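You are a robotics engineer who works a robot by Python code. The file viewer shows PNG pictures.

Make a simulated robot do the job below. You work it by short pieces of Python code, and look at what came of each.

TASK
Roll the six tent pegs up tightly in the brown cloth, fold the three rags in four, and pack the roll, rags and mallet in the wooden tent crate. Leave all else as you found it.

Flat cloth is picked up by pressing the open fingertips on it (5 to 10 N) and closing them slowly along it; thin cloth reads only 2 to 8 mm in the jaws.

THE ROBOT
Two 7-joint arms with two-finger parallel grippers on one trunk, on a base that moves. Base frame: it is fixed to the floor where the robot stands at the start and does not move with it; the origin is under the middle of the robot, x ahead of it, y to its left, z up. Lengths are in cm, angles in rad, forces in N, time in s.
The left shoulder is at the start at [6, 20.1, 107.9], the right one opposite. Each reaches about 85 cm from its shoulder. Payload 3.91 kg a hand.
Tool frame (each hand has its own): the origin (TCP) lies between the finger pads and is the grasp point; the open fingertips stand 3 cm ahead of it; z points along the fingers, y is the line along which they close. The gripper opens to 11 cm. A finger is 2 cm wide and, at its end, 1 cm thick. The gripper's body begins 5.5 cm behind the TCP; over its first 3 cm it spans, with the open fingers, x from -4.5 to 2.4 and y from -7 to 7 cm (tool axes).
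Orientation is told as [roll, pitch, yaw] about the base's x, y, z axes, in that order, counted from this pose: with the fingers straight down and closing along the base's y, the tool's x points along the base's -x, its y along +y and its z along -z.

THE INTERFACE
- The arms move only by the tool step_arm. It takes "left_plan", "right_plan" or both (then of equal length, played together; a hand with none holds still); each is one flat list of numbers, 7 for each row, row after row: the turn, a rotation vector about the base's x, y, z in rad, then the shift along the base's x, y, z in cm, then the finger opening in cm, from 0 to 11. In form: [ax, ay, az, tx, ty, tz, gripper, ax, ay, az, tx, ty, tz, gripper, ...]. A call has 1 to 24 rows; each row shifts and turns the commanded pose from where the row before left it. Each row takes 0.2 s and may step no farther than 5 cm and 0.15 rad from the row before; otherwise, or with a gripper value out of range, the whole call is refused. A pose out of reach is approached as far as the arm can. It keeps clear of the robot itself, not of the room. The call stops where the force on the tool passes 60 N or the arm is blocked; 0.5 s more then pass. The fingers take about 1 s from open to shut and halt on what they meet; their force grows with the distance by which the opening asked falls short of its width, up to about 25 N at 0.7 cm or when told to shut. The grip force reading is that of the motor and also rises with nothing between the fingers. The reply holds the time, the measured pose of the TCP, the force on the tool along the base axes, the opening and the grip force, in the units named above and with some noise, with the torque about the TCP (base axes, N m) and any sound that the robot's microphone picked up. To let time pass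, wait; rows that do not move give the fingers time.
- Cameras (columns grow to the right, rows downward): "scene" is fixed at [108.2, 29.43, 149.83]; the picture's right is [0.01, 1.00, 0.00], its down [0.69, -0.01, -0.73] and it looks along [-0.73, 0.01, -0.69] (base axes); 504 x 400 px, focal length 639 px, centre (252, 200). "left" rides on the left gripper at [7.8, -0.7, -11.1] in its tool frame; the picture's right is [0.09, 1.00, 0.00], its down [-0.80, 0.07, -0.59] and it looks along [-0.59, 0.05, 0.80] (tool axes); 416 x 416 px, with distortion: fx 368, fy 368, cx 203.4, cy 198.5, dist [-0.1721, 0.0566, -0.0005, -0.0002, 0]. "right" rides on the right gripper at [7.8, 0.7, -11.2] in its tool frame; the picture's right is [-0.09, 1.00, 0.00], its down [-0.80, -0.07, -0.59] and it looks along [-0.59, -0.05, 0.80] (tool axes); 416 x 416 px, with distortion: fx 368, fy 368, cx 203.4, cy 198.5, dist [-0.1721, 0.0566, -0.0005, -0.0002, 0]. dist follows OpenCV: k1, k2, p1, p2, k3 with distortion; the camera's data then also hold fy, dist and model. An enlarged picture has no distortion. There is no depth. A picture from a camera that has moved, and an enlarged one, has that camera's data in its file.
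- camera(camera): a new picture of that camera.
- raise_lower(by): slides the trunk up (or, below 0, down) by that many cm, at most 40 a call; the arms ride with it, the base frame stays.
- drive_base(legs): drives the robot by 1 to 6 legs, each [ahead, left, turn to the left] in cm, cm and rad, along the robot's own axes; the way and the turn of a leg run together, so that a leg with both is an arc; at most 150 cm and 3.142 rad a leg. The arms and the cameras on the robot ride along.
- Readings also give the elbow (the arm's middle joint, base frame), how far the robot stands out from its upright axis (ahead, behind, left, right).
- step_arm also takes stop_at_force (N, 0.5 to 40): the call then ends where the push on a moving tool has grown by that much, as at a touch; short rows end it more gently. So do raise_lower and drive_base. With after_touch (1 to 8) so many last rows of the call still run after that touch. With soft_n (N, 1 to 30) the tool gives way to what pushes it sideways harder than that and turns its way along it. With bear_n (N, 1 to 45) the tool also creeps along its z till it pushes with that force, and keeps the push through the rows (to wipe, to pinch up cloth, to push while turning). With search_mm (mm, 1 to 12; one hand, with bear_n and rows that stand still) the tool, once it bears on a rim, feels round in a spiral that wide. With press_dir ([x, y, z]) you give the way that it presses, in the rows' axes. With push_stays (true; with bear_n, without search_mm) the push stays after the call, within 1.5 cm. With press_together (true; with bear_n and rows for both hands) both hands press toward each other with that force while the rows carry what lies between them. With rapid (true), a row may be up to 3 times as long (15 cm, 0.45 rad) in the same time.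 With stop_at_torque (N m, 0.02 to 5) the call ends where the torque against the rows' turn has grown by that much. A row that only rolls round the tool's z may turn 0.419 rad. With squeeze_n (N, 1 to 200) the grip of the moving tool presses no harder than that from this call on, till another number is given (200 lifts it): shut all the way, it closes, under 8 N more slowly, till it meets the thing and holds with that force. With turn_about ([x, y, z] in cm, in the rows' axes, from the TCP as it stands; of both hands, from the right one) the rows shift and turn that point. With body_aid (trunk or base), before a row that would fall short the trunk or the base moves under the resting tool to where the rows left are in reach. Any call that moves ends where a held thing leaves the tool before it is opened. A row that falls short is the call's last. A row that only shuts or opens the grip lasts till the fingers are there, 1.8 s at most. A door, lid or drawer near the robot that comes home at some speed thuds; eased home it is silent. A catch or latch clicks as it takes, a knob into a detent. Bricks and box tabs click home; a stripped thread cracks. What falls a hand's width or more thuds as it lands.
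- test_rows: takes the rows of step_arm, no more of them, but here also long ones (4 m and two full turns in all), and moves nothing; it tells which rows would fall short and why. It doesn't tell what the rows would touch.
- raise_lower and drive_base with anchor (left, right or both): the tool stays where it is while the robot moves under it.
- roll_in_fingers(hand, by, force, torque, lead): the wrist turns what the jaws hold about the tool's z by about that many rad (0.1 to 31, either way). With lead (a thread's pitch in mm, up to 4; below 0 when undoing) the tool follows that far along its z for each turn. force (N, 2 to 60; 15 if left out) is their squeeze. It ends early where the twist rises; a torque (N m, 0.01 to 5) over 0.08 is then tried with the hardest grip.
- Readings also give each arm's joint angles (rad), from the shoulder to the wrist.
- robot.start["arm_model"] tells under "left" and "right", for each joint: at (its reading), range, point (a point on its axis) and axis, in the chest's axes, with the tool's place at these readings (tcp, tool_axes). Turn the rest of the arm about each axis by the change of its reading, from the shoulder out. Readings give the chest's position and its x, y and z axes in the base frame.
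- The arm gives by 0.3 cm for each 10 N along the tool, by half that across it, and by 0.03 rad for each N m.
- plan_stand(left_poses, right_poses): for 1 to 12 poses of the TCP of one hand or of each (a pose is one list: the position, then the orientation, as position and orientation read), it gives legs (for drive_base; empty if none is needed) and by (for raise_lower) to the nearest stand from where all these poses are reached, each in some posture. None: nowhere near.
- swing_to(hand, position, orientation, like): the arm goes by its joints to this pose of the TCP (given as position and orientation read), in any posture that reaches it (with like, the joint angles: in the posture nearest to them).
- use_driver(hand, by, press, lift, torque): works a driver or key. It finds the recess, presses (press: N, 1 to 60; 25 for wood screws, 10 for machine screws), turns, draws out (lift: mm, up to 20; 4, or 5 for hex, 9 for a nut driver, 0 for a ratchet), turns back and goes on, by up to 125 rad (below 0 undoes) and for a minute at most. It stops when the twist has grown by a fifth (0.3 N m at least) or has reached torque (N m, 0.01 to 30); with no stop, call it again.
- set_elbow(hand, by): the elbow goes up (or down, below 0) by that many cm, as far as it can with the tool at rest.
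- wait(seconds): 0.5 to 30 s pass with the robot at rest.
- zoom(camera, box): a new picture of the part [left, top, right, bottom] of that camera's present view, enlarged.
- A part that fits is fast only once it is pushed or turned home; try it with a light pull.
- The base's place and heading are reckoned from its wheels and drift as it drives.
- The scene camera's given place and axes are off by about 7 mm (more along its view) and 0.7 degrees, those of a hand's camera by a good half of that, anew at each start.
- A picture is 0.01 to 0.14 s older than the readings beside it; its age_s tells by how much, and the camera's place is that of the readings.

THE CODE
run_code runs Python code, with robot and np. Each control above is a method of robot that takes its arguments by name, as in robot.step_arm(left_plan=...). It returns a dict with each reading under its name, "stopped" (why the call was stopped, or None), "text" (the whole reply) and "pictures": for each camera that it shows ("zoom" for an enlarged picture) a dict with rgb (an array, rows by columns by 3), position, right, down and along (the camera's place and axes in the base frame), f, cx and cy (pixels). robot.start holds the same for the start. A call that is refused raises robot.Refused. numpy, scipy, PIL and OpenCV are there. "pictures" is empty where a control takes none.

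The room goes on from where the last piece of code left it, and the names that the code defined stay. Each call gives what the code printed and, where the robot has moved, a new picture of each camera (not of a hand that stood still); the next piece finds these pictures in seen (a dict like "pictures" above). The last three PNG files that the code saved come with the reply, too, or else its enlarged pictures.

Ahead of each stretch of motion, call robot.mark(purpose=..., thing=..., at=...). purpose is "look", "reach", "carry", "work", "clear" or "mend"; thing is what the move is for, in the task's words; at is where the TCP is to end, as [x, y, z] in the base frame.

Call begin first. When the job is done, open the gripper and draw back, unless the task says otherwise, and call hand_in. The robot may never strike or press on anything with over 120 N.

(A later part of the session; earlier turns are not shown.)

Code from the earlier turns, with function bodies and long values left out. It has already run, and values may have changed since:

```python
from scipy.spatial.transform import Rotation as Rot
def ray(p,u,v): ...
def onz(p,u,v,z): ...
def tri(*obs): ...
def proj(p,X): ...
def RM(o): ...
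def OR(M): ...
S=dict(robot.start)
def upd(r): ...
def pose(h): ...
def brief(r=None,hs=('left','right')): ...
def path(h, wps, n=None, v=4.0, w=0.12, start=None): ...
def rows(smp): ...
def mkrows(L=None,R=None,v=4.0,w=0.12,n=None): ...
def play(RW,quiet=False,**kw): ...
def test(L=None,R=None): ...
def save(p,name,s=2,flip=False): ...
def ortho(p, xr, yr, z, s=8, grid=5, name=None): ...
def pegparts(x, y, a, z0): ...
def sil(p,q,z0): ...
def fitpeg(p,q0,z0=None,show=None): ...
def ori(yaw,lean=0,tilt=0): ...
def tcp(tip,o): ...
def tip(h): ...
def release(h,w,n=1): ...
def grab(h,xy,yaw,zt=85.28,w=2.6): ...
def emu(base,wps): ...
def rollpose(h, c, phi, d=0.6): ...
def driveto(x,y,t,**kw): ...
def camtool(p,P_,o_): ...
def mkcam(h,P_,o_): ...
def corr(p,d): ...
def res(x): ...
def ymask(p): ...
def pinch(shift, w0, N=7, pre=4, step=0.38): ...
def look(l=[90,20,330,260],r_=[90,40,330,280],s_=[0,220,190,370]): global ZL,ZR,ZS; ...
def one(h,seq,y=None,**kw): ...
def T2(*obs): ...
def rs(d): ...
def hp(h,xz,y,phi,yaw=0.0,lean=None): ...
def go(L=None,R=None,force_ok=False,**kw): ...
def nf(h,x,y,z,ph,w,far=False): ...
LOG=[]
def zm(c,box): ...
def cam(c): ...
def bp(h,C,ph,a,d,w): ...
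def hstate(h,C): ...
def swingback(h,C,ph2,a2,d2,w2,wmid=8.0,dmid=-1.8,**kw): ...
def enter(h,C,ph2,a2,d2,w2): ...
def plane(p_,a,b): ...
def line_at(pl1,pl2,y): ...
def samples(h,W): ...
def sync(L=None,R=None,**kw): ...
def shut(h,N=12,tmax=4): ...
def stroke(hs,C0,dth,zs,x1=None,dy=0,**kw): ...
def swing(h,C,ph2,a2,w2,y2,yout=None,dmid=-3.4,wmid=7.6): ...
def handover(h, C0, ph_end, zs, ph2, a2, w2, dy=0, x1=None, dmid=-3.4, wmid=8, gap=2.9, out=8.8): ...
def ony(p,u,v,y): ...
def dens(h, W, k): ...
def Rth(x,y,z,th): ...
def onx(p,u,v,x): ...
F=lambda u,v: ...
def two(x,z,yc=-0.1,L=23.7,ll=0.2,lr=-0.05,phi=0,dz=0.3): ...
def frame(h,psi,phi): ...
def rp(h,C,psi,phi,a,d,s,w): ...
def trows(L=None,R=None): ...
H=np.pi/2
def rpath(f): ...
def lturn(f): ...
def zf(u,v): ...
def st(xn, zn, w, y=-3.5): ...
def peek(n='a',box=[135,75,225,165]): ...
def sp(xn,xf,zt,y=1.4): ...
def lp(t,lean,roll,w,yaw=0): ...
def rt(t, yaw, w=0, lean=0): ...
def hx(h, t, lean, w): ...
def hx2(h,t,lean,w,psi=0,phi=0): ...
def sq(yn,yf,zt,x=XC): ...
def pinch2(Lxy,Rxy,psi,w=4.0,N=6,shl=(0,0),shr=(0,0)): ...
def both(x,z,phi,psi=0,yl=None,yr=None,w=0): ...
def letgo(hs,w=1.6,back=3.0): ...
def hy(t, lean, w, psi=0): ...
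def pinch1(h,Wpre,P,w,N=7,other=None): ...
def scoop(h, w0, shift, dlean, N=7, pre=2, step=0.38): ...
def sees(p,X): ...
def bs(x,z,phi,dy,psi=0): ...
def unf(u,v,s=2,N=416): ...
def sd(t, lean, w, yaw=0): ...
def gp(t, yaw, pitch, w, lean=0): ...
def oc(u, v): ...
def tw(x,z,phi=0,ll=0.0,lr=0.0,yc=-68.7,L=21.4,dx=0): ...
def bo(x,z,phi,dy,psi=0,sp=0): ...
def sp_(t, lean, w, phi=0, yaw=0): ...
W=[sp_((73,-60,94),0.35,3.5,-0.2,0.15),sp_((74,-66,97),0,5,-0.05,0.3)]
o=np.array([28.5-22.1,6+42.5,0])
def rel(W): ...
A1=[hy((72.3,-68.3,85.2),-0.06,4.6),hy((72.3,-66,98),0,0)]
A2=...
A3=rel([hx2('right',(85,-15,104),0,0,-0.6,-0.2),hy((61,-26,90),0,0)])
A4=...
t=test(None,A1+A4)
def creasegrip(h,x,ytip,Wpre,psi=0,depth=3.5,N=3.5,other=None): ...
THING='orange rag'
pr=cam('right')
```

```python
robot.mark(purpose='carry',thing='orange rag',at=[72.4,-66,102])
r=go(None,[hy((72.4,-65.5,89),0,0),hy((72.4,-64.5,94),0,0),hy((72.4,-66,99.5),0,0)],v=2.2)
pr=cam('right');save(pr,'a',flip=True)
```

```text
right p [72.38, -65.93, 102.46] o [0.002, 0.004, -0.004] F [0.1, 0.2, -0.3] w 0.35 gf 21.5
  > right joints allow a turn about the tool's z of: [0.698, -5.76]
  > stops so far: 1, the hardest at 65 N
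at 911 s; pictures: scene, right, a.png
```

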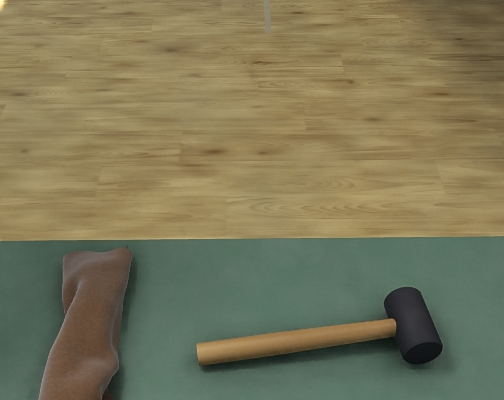

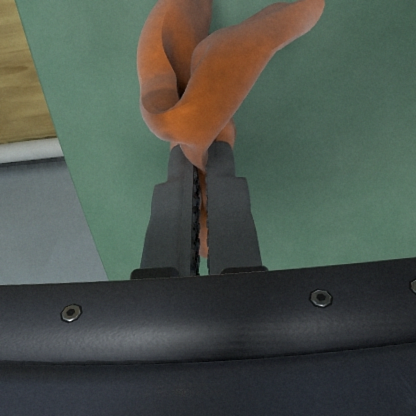

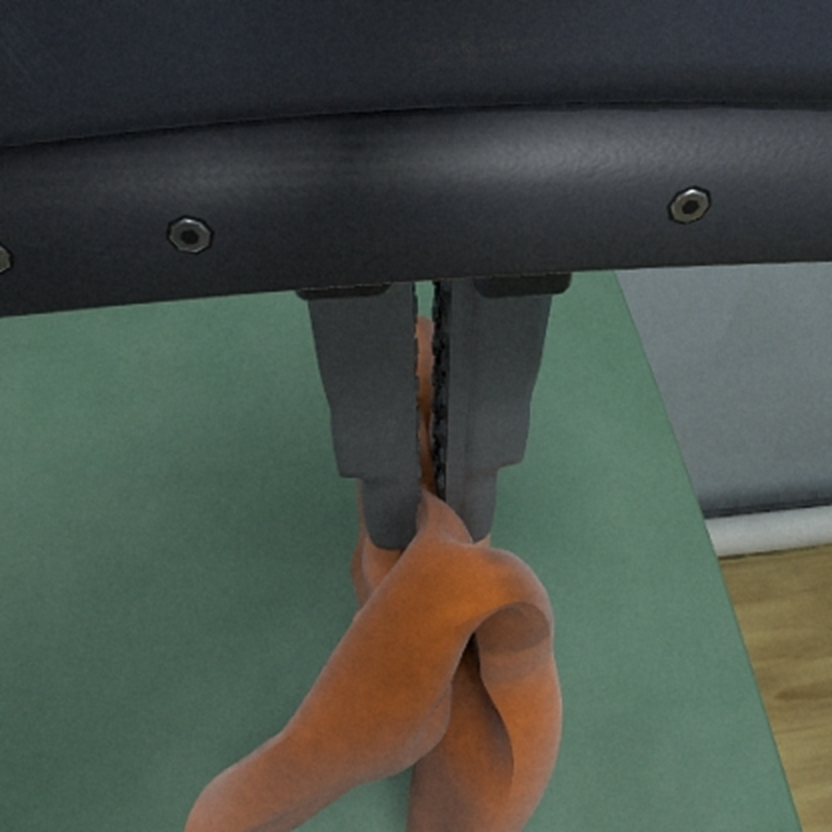

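```python
WR=[gp((74,-74,101),0.7,0,0),gp((74,-82,102),H,0,0)]
WL=[hy((58,-40,99),-0.05,4.4,-0.2),hy((56.5,-58,96),-0.05,4.7,0),hy((55.8,-67.6,91),-0.05,4.7,0)]
t=test(None,WR);t=test(WL+[hy((55.8,-67.6,85.2),-0.07,4.7,0)],WR)
```

```text
every row is in reach
every row is in reach
at 912 s; pictures: scene
```

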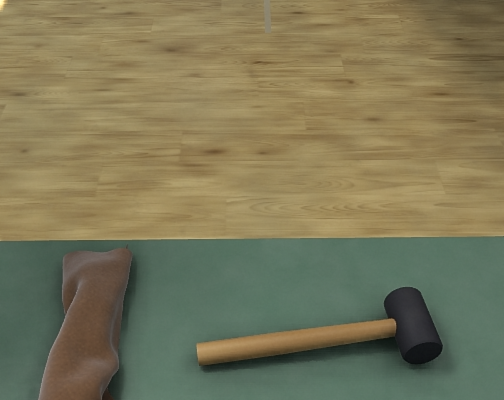

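```python
robot.mark(purpose='reach',thing='grey rag',at=[55.8,-67.7,88.3])
r=go(WL,WR,v=3.2,w=0.12)
print(S['right_joint angles'],S['right_elbow'],S['left_elbow'])
pl=cam('left');ortho(pl,(46,70),(-78,-54),86.3,s=28,grid=2,name='a');pr=cam('right');save(pr,'b',flip=True)
```

```text
left p [55.69, -67.92, 94.08] o [0.056, 0.005, -0.005] F [0.3, 0.0, 0.7] w 4.52 gf 0.1
right p [73.98, -82.09, 104.92] o [0.0, -0.005, 1.576] F [0.1, 0.3, -0.6] w 0.35 gf 21.2
  > left joints allow a turn about the tool's z of: [4.538, 0.0]
  > right joints allow a turn about the tool's z of: [0.0, -3.84]
  > stops so far: 1, the hardest at 65 N
[-0.332, 0.918, -1.246, 1.349, -2.519, -1.199, 0.766] [53.4, -61.2, 137.0] [44.3, -45.8, 132.4]
at 916 s; pictures: scene, right, left, a.png, b.png
```

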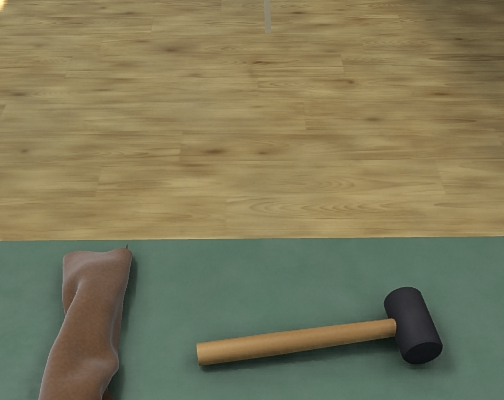

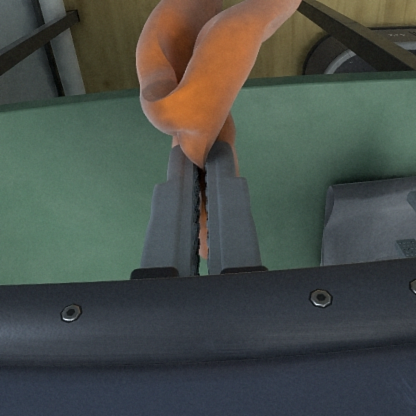

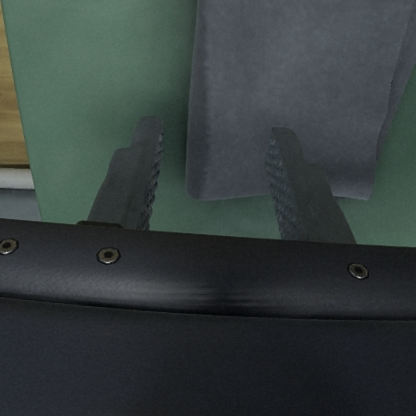

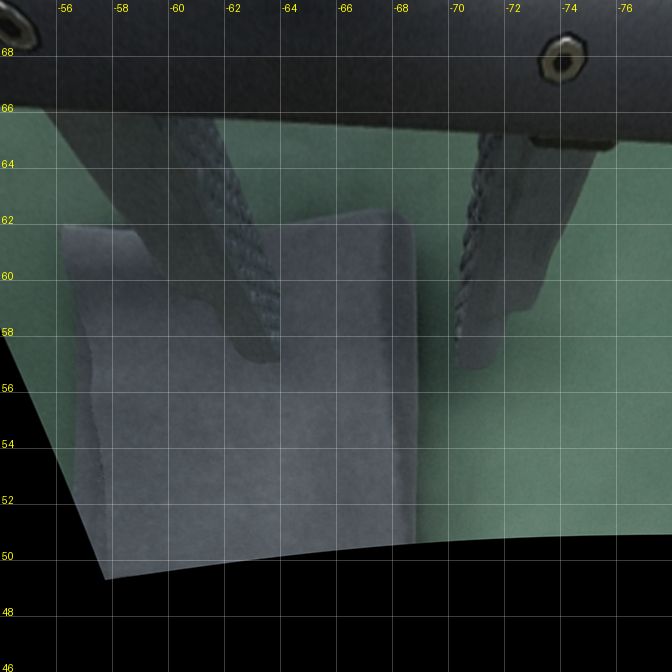

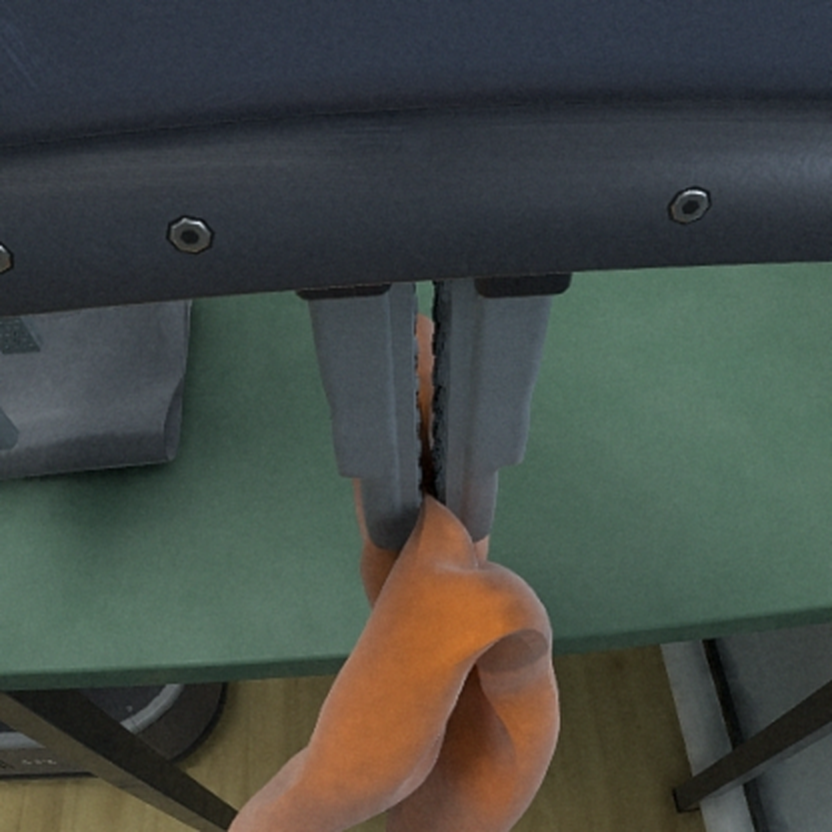

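```python
THING='grey rag'
r=creasegrip('left',56.0,-68.8,[],depth=3.6)
if S['left_gripper_width']>0.15:
    robot.mark(purpose='carry',thing='grey rag',at=[58,-60,103])
    W=[hy((56,-64.5,89),0,0),hy((56.3,-63,94),0,0),hy((58,-59,100),0,0,-0.3)]
    r=go(W,v=2.2)
pl=cam('left');save(pl,'a',flip=True);pr=cam('right');save(pr,'b',flip=True)
```

```text
touch [ 55.995 -67.572  85.225] [-0.06, 0.03, 0.01]
left p [55.96, -65.75, 88.34] o [0.07, 0.002, 0.0] F [0.2, -0.8, 4.2] w 0.7 gf 6.6
  > left joints allow a turn about the tool's z of: [4.538, -0.873]
  > stops so far: 1, the hardest at 65 N
left p [55.97, -65.74, 88.39] o [0.068, 0.002, -0.002] F [0.2, -0.9, 5.0] w 0.58 gf 18.7
  > left joints allow a turn about the tool's z of: [4.538, -0.873]
  > stops so far: 1, the hardest at 65 N
left p [57.99, -58.91, 102.79] o [0.005, -0.005, -0.298] F [0.1, 0.5, 0.1] w 0.49 gf 16.7
  > left joints allow a turn about the tool's z of: [4.189, -2.618]
  > stops so far: 1, the hardest at 65 N
at 924 s; pictures: scene, left, a.png, b.png
```

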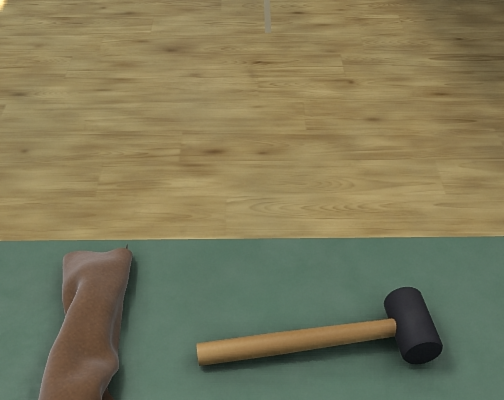

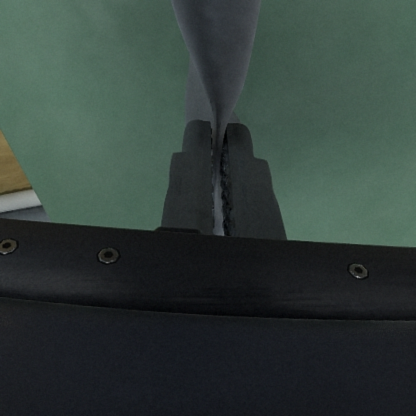

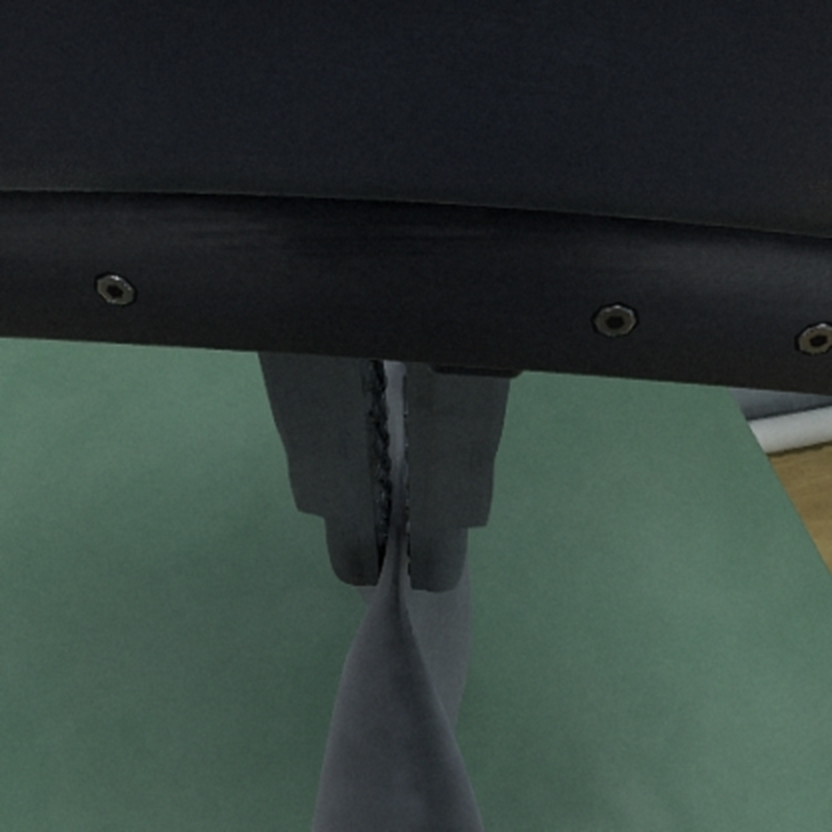

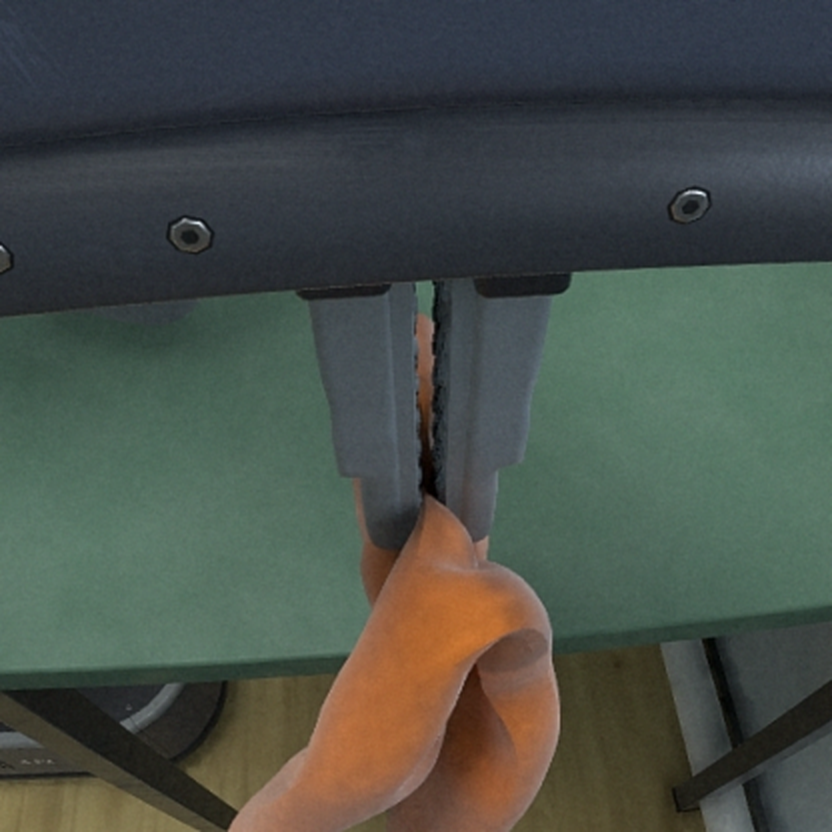

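```python
WL=[hy((64,-45,105),0,0,-0.9),hx2('left',(73,-29,107),0,0,0,-0.25)]
WR=[hx2('right',(73,-72,105),0,0,0,-0.1),hx2('right',(73,-57,107),0,0,0,-0.25)]
t=test(WL,WR)
if 'every row is in reach' in t['text']:
    robot.mark(purpose='carry',thing='grey and orange rags (to the crate)',at=[79,-8.5,110])
    r=go(WL,WR,v=3.5,w=0.12)
    print(S['stands out'],S['chest position'],S['right_joint angles'])
    r=driveto(28.5,6,0.0)
    print(S['chest position'],S['trunk travel left (down, up)'])
    pl=cam('left');save(pl,'a',flip=True);pr=cam('right');save(pr,'b',flip=True)
```

```text
every row is in reach
left p [72.27, -29.05, 110.0] o [0.246, -0.002, -1.571] F [1.1, 0.4, -0.1] w 0.46 gf 16.1
right p [72.29, -56.84, 110.16] o [-0.244, -0.003, 1.569] F [-0.3, 0.1, -0.3] w 0.35 gf 21.6
  > left joints allow a turn about the tool's z of: [2.269, -4.712]
  > right joints allow a turn about the tool's z of: [2.094, -4.363]
  > stops so far: 1, the hardest at 65 N
[55.0, 29.0, 35.0, 30.0] [22.12, -42.43, 114.65] [-1.103, 0.922, -1.374, 1.723, -2.433, -0.951, 1.162]
left p [79.12, 19.3, 110.0] o [0.246, -0.002, -1.585] F [0.6, 0.4, 0.2] w 0.46 gf 15.8
right p [78.73, -8.45, 110.15] o [-0.244, -0.005, 1.555] F [-0.1, -0.3, -0.3] w 0.35 gf 21.0
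  > stops so far: 1, the hardest at 65 N
[28.71, 6.66, -0.004]
[28.85, 6.72, 114.65] [-59.1, -0.1]
at 933 s; pictures: scene, right, left, a.png, b.png
```

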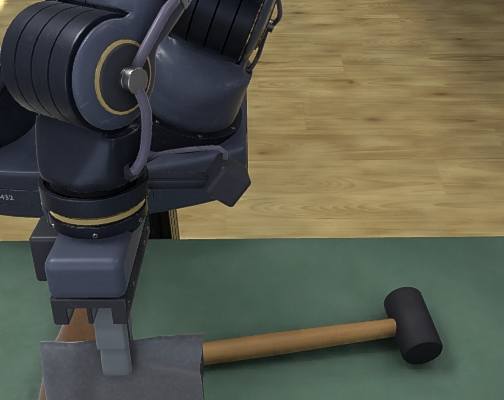

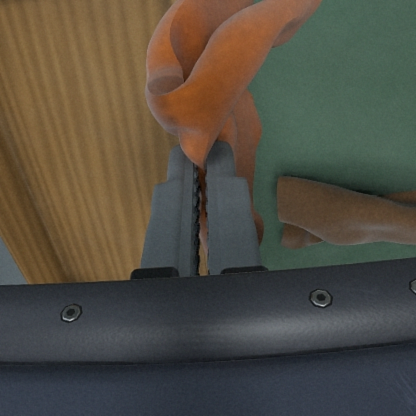

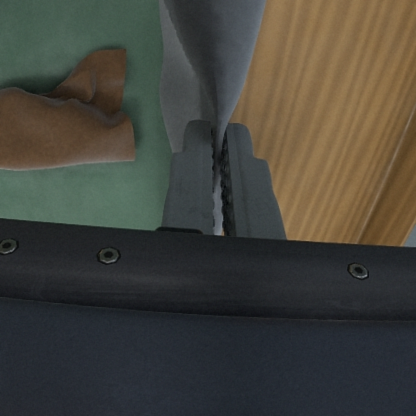

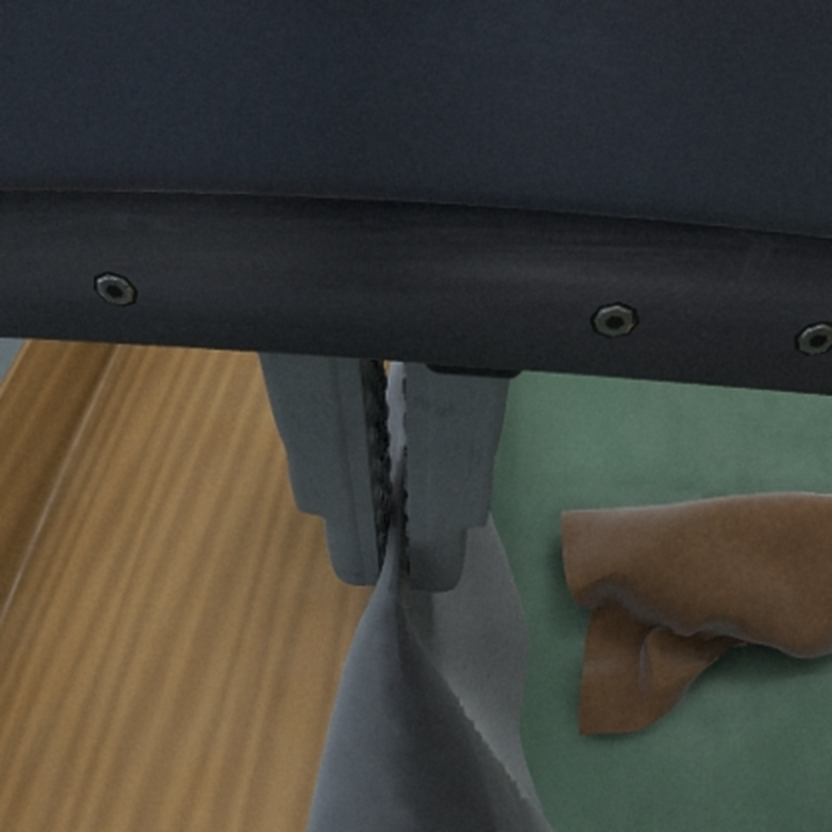

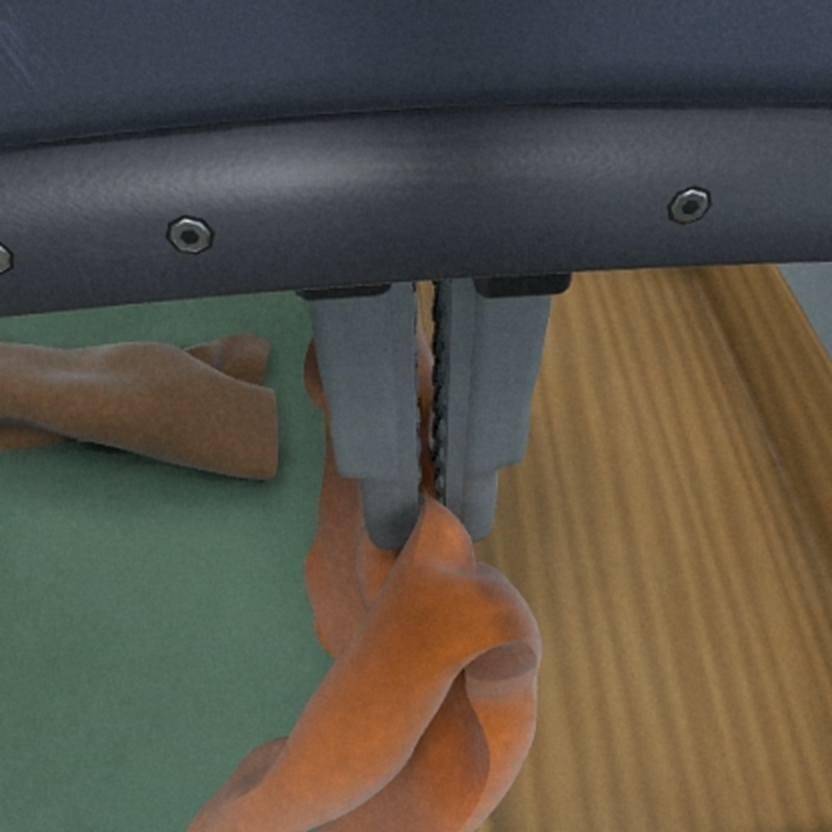

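```python
ps=cam('scene');save(ps,'c')
print('tip in scene',proj(ps,[tip('left')])[0], onz(ps,117,373,tip('left')[2]+0.2),tip('left'))
ortho(pl,(66,120),(-15,30),85.8,s=14,grid=2,name='a');ortho(pr,(66,120),(-20,30),85.8,s=14,grid=2,name='b')
for nm,p_,uvs in (('L',pl,((115,345),(10,610))),('R',pr,((700,268),(828,480)))):
    print(nm,'floor edge',[onz(p_,*unf(*uv),85.8).round(1) for uv in uvs])
print('rim',onz(pl,*unf(25,340),93.2).round(1),onz(pr,*unf(778,266),93.2).round(1),onz(pr,*unf(830,355),93.2).round(1))
# the end walls from the pictures taken at the right-hand stand
for i,(c_,t_,p_) in enumerate(LOG):
    if c_=='right' and (abs(t_-821)<1 or abs(t_-852)<1 or abs(t_-826)<1): print(i,t_,p_['f'])
```

```text
tip in scene [[113.378 361.128]] [ 81.05   19.756 107.29 ] [ 79.85   19.284 107.09 ]
L floor edge [array([113.1, -12.3,  85.8]), array([112.6,  11.3,  85.8])]
R floor edge [array([115.4,  31.4,  85.8]), array([117.8,   8.3,  85.8])]
rim [113.8  -6.   93.2] [115.   23.2  93.2] [114.9  13.7  93.2]
441 825.3 368.0
454 851.7 368.0
at 936 s; pictures: c.png, a.png, b.png
```

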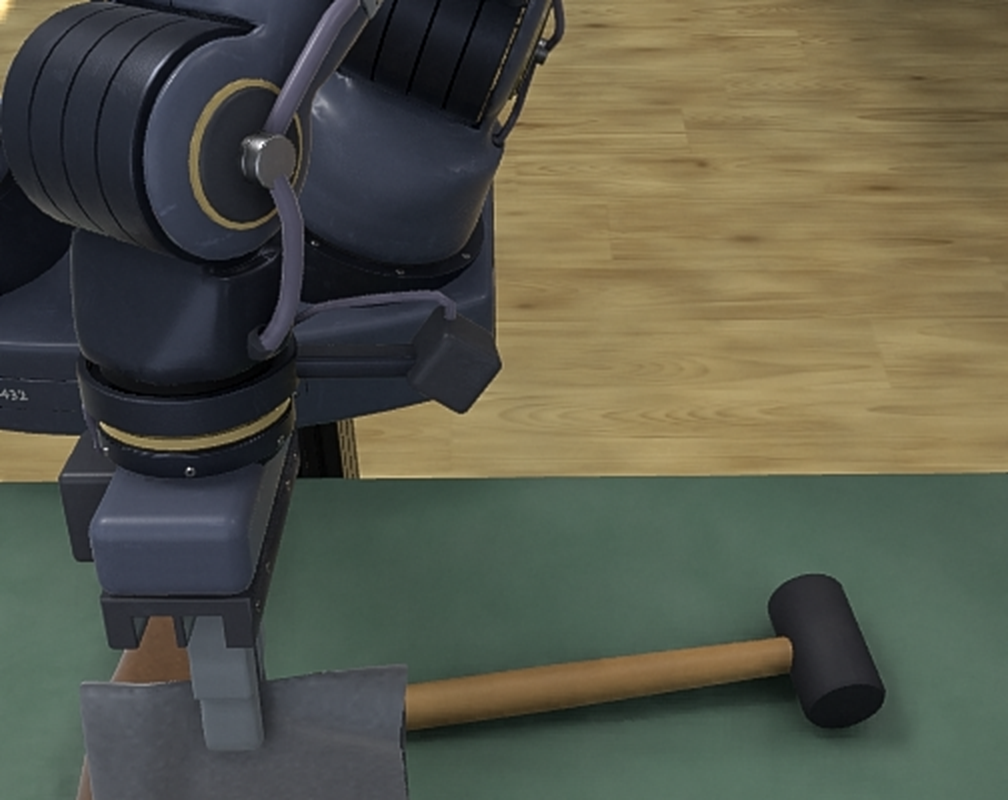

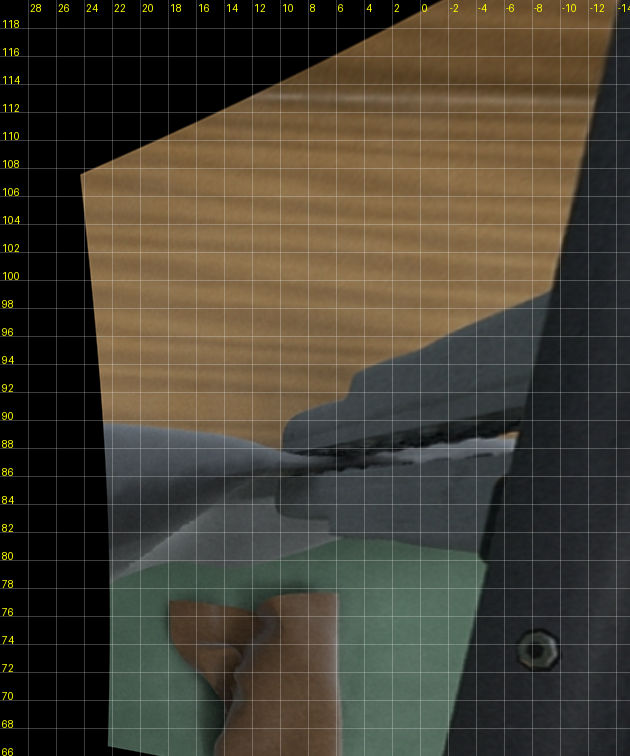

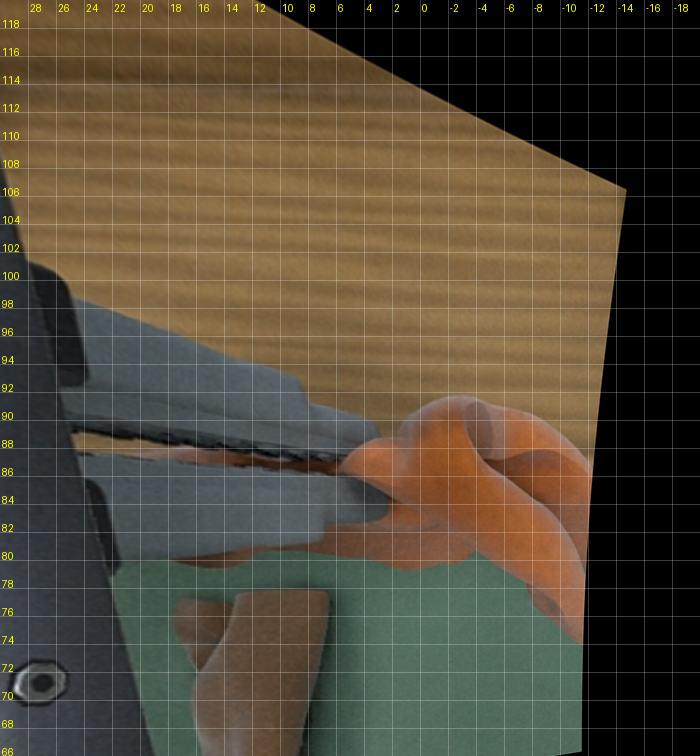

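```python
p4=LOG[454][2];p1=LOG[441][2]
print('FR bottom',onz(p4,*unf(758,450),85.05).round(1),onz(p1,*unf(805,417),85.05).round(1))
print('FR rim',tri((p4,*unf(763,389)),(p1,*unf(826,355))))
print('right end foot',onz(p4,*unf(525,466),85.05).round(1),onz(p1,*unf(530,437),85.05).round(1))
print('FL rim',onz(p4,*unf(627,301),93.2).round(1))
print('roll near end',onz(p4,*unf(253,420),85.3).round(1))
# which earlier pictures show the left end
c=[(i,c_,round(t_)) for i,(c_,t_,p_) in enumerate(LOG) if c_!='scene' and p_['f']<400 and sees(p_,(90,35,90)) and np.linalg.norm(p_['position']-[90,35,90])<70];print(c)
def lay(h,y,x0=108.3,zf_=85.8):
    a=[hx2(h,(97,y,106),0,0,0,-0.7),hx2(h,(x0,y,101),0,0,0,-0.9),hx2(h,(x0,y,zf_+10.3),0,0,0,-0.9)]
    b=[hx2(h,(x0-1.6,y,zf_+7.8),0,0,0,-0.88),hx2(h,(x0-3.6,y,zf_+4.6),0,0,0,-0.85),hx2(h,(x0-5.4,y,zf_+1.9),0,0,0,-0.85)]
    return a,b
aL,bL=lay('left',21.5);aR,bR=lay('right',-7.8)
t=test(aL+bL,aR+bR)
```

```text
FR bottom [114.6 -16.3  85. ] [114.6 -16.5  85. ]
FR rim (array([114.31 , -16.048,  92.904]), [0.07, 0.07])
right end foot [ 85.1 -15.7  85. ] [ 85.5 -16.4  85. ]
FL rim [114.7  34.8  93.2]
roll near end [50.   6.2 85.3]
[(42, 'right', 229), (45, 'right', 229), (178, 'right', 399), (182, 'left', 406), (186, 'left', 416), (237, 'right', 533), (240, 'right', 533)]
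every row is in reach
at 936 s; pictures: scene
```

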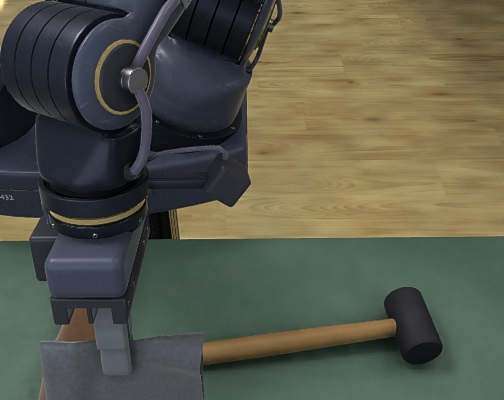

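```python
yG,yO=20.6,-7.2
WL=[hx2('left',(93,yG,106.5),0,0,0,-0.6),hx2('left',(105.5,yG,101),0,0,0,-0.85)]
WR=[hx2('right',(93,yO,106.5),0,0,0,-0.6),hx2('right',(105.5,yO,101),0,0,0,-0.85)]
robot.mark(purpose='carry',thing='grey and orange rags (into the crate)',at=[100.7,yO,89.7])
r=go(WL,WR,v=3.0,w=0.1)
pl=cam('left');save(pl,'a',flip=True);pr=cam('right');save(pr,'b',flip=True)
```

```text
left p [103.35, 20.76, 102.95] o [0.848, -0.002, -1.573] F [2.8, -0.1, -1.3] w 0.46 gf 16.0
right p [103.33, -7.09, 102.99] o [-0.85, 0.003, 1.569] F [0.0, 0.3, 0.1] w 0.35 gf 20.8
  > left joints allow a turn about the tool's z of: [2.618, -5.411]
  > right joints allow a turn about the tool's z of: [2.269, -4.538]
  > stops so far: 1, the hardest at 65 N
at 940 s; pictures: scene, right, left, a.png, b.png
```

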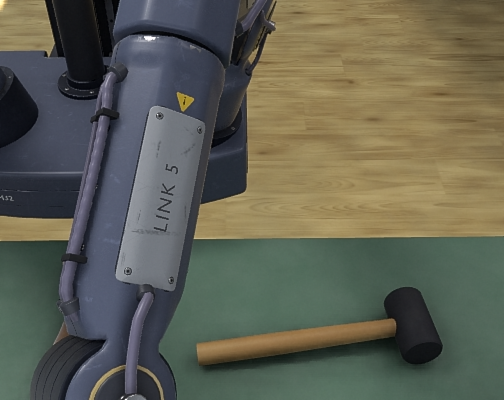

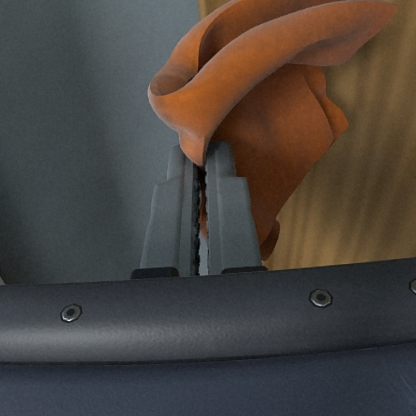

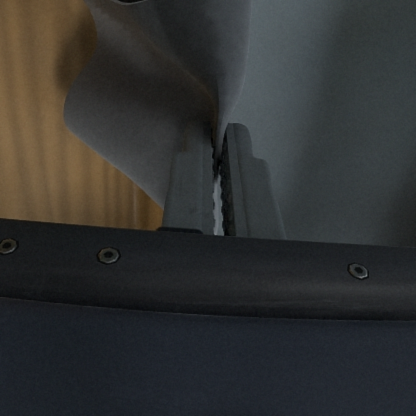

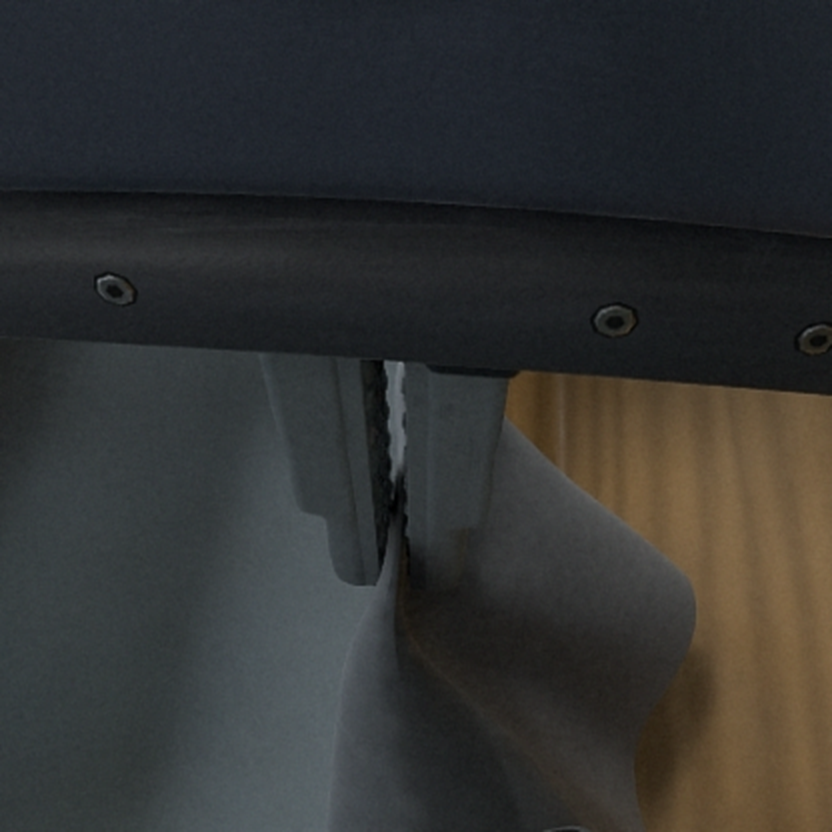

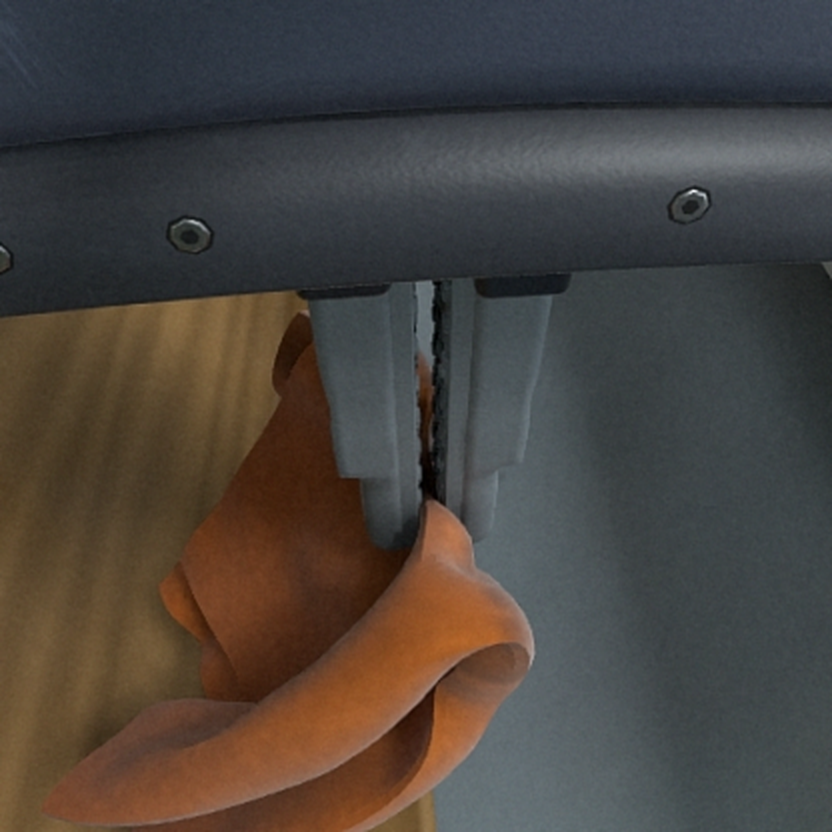

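```python
tR=tip('right');tL=tip('left');print(tR,tL,pr['position'],pl['position'])
def onsph(p_,uv,c,R):
    a=np.array(p_['position']);d=onz(p_,*uv,60)-a;d/=np.linalg.norm(d)
    b=d@(c-a);q=b*b-((c-a)@(c-a)-R*R)
    return [(a+d*(b+s*np.sqrt(q))).round(1) for s in (-1,1)] if q>0 else None
for uv in ((45,808),(160,585),(275,370)): print('orange',uv,onsph(pr,unf(*uv),tR,11.5),onsph(pr,unf(*uv),tR,10))
for uv in ((695,600),(640,760),(505,420)): print('grey',uv,onsph(pl,unf(*uv),tL,11.5),onsph(pl,unf(*uv),tL,10))
```

```text
[105.584  -7.1   101.01 ] [105.6    20.751 100.966] [ 94.638 -15.25  109.649] [ 94.1    28.325 109.622]
orange (45, 808) [array([ 97.1, -14.3, 103.9]), array([102.4, -12.1,  91.2])] [array([ 98.2, -13.8, 101.2]), array([101.3, -12.6,  93.8])]
orange (160, 585) [array([ 96.9, -13.1, 105.6]), array([105.7,  -4.8,  89.7])] [array([ 97.7, -12.4, 104.2]), array([104.9,  -5.5,  91.2])]
orange (275, 370) [array([ 96.9, -12. , 106.7]), array([106.7,   2.1,  94.2])] [array([ 97.7, -10.9, 105.8]), array([105.9,   1. ,  95.1])]
grey (695, 600) [array([ 96.4,  26.1, 105.3]), array([104.6,  18.4,  89.8])] [array([ 97.2,  25.4, 103.8]), array([103.8,  19.1,  91.3])]
grey (640, 760) [array([ 97. ,  27.1, 105.2]), array([107. ,  23. ,  89.8])] [array([ 98. ,  26.7, 103.6]), array([106. ,  23.4,  91.3])]
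grey (505, 420) [array([ 96.8,  25.3, 106.8]), array([108.7,  11.8,  94.4])] [array([ 97.7,  24.3, 105.9]), array([107.8,  12.8,  95.3])]
at 940 s; pictures: none, as the robot has not moved
```

```python
def hz(t,yaw,phi,w=0):
    M=Rot.from_euler('y',phi).as_matrix()@RM([0,0,yaw])
    return (np.array(t,float)-3*M[:,2],OR(M),w)
def sweep(y,yaw,x0=112.0):
    return [hz((x0-1,y,100),yaw,-0.92),hz((x0,y,96.9),yaw,-0.92),hz((x0-2.5,y,95.3),yaw,-0.9),hz((x0-5.2,y,92.4),yaw,-0.88),hz((x0-7.7,y,89.4),yaw,-0.86),hz((x0-9.3,y,87.7),yaw,-0.85)]
WL=sweep(yG,-H)
WR=[hz((99,-6,103),H+0.4,-0.45),hz((96,-6,104),H+1.2,-0.3),hz((96,-6,104),H+2.0,-0.3),hz((98,-6.5,103.5),H+2.8,-0.4),hz((102,yO,102),H+np.pi,-0.65)]
t=test(WL,WR);t2=test(None,WR+sweep(yO,3*H))
```

```text
every row is in reach
every row is in reach
at 941 s; pictures: scene
```

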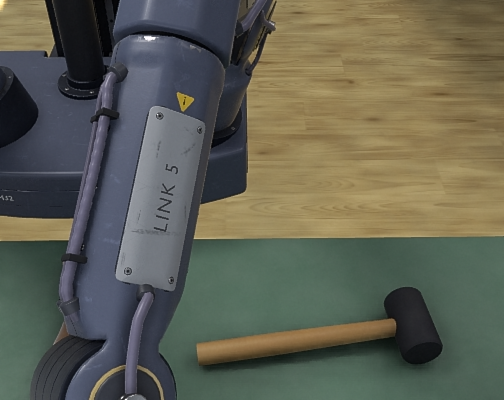

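```python
robot.mark(purpose='carry',thing='grey rag (into the crate)',at=[float(a) for a in WL[-1][0]])
RW={'left':dens('left',WL,4),'right':rows(path('right',WR,24,4,0.145))}
print(len(RW['left']),len(RW['right']),np.abs(np.array(RW['right'])[:,:3]).max())
if len(RW['right'])!=24 or np.linalg.norm(np.array(RW['right'])[:,:3],axis=1).max()>0.15:
    r=go(WL,WR,v=1.6,w=0.14)
else: r=play(RW)
pl=cam('left');save(pl,'a',flip=True);pr=cam('right');save(pr,'b',flip=True)
ortho(pl,(92,118),(8,34),86.3,s=28,grid=2,name='c')
```

```text
24 24 0.13554588534554052
left p [100.36, 20.52, 89.72] o [0.857, 0.005, -1.569] F [3.0, -0.3, -1.1] w 0.46 gf 15.0
right p [100.17, -7.31, 104.32] o [0.648, -0.005, -1.576] F [-0.2, 0.1, -0.1] w 0.35 gf 21.3
  > left joints allow a turn about the tool's z of: [3.665, -6.283]
  > right joints allow a turn about the tool's z of: [2.094, -1.396]
  > stops so far: 1, the hardest at 65 N
at 947 s; pictures: scene, right, left, a.png, b.png, c.png
```

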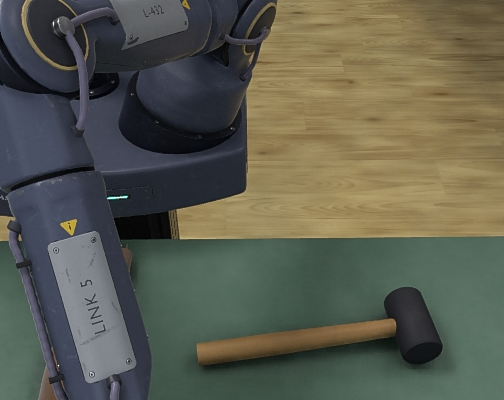

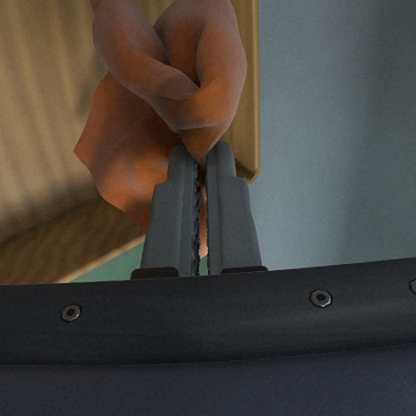

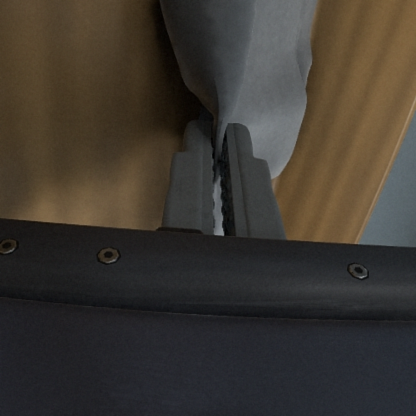

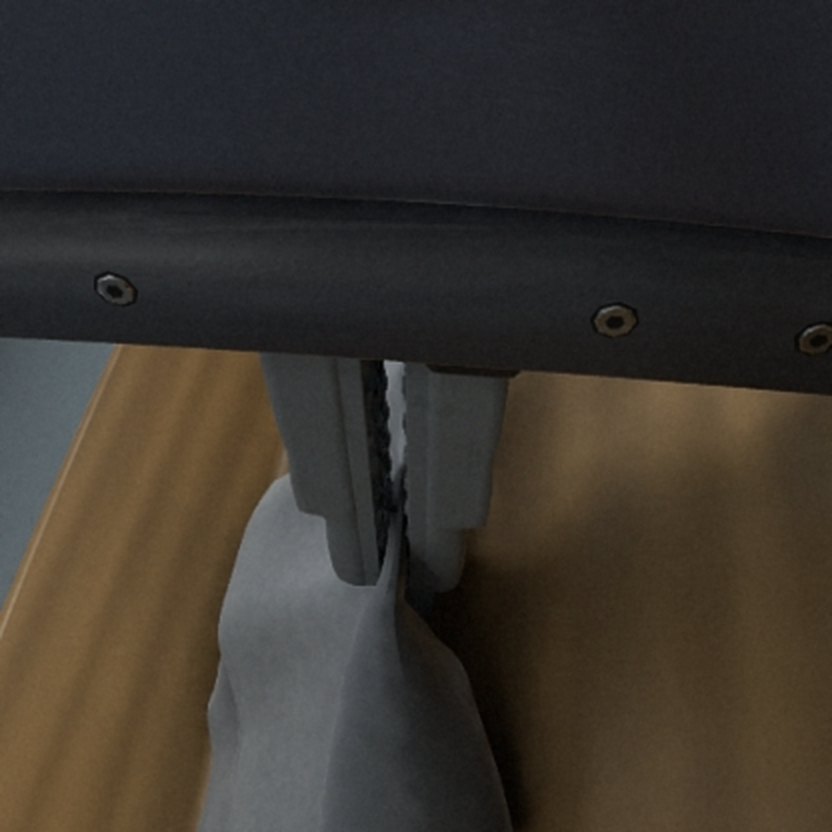

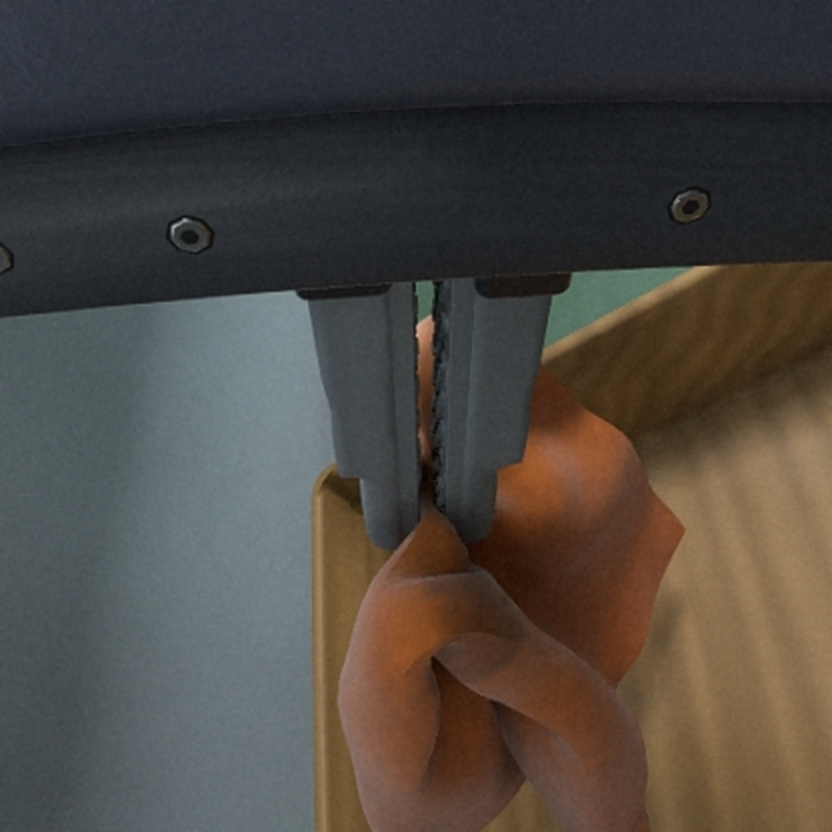

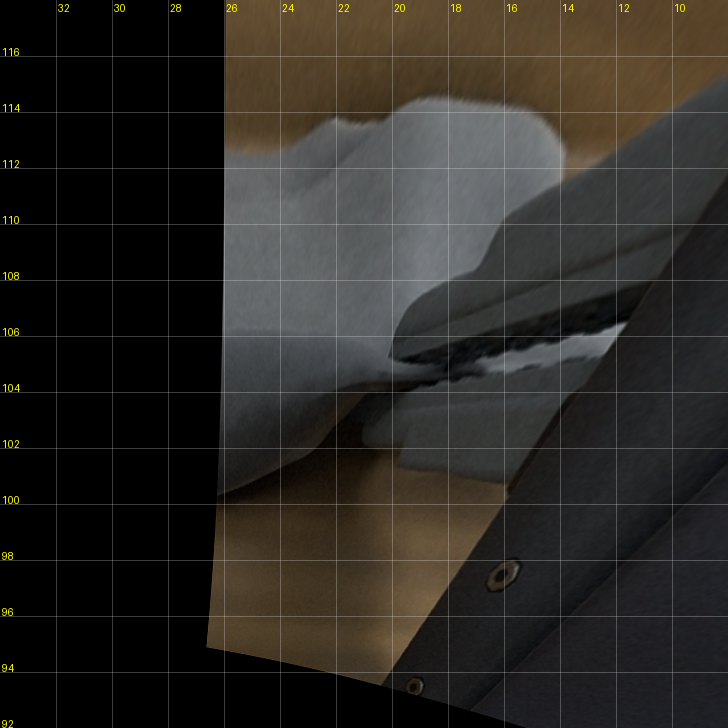

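```python
go([hz((101.9,yG,87.5),-H,-0.85)],v=0.8,quiet=True)
robot.mark(purpose='clear',thing='grey rag',at=[96,yG,97])
letgo(('left',),w=2.2,back=4.0)
WR=sweep(yO,3*H,111.6)
WL=[hz((98,yG,93.5),-H,-0.7,4),hz((99,yG+1,101),-H,-0.4,4)]
t=test(WL,WR)
if 'every row is in reach' in t['text']:
    robot.mark(purpose='carry',thing='orange rag (into the crate)',at=[float(a) for a in WR[-1][0]])
    r=play({'right':dens('right',WR,4),'left':rows(path('left',WL,24,4,0.145))})
    pl=cam('left');save(pl,'a',flip=True);pr=cam('right');save(pr,'b',flip=True)
    ortho(pl,(92,118),(4,32),86.6,s=28,grid=2,name='c')
```

```text
every row is in reach
right p [99.91, -7.11, 89.65] o [0.852, 0.002, -1.571] F [0.1, -0.1, 0.4] w 0.35 gf 21.2
left p [97.87, 21.63, 103.67] o [0.398, 0.002, -1.576] F [1.5, 0.2, -0.2] w 4.06 gf 0.1
  > left joints allow a turn about the tool's z of: [2.094, -4.887]
  > right joints allow a turn about the tool's z of: [6.283, -1.222]
  > stops so far: 1, the hardest at 65 N
at 955 s; pictures: scene, right, left, a.png, b.png, c.png
```

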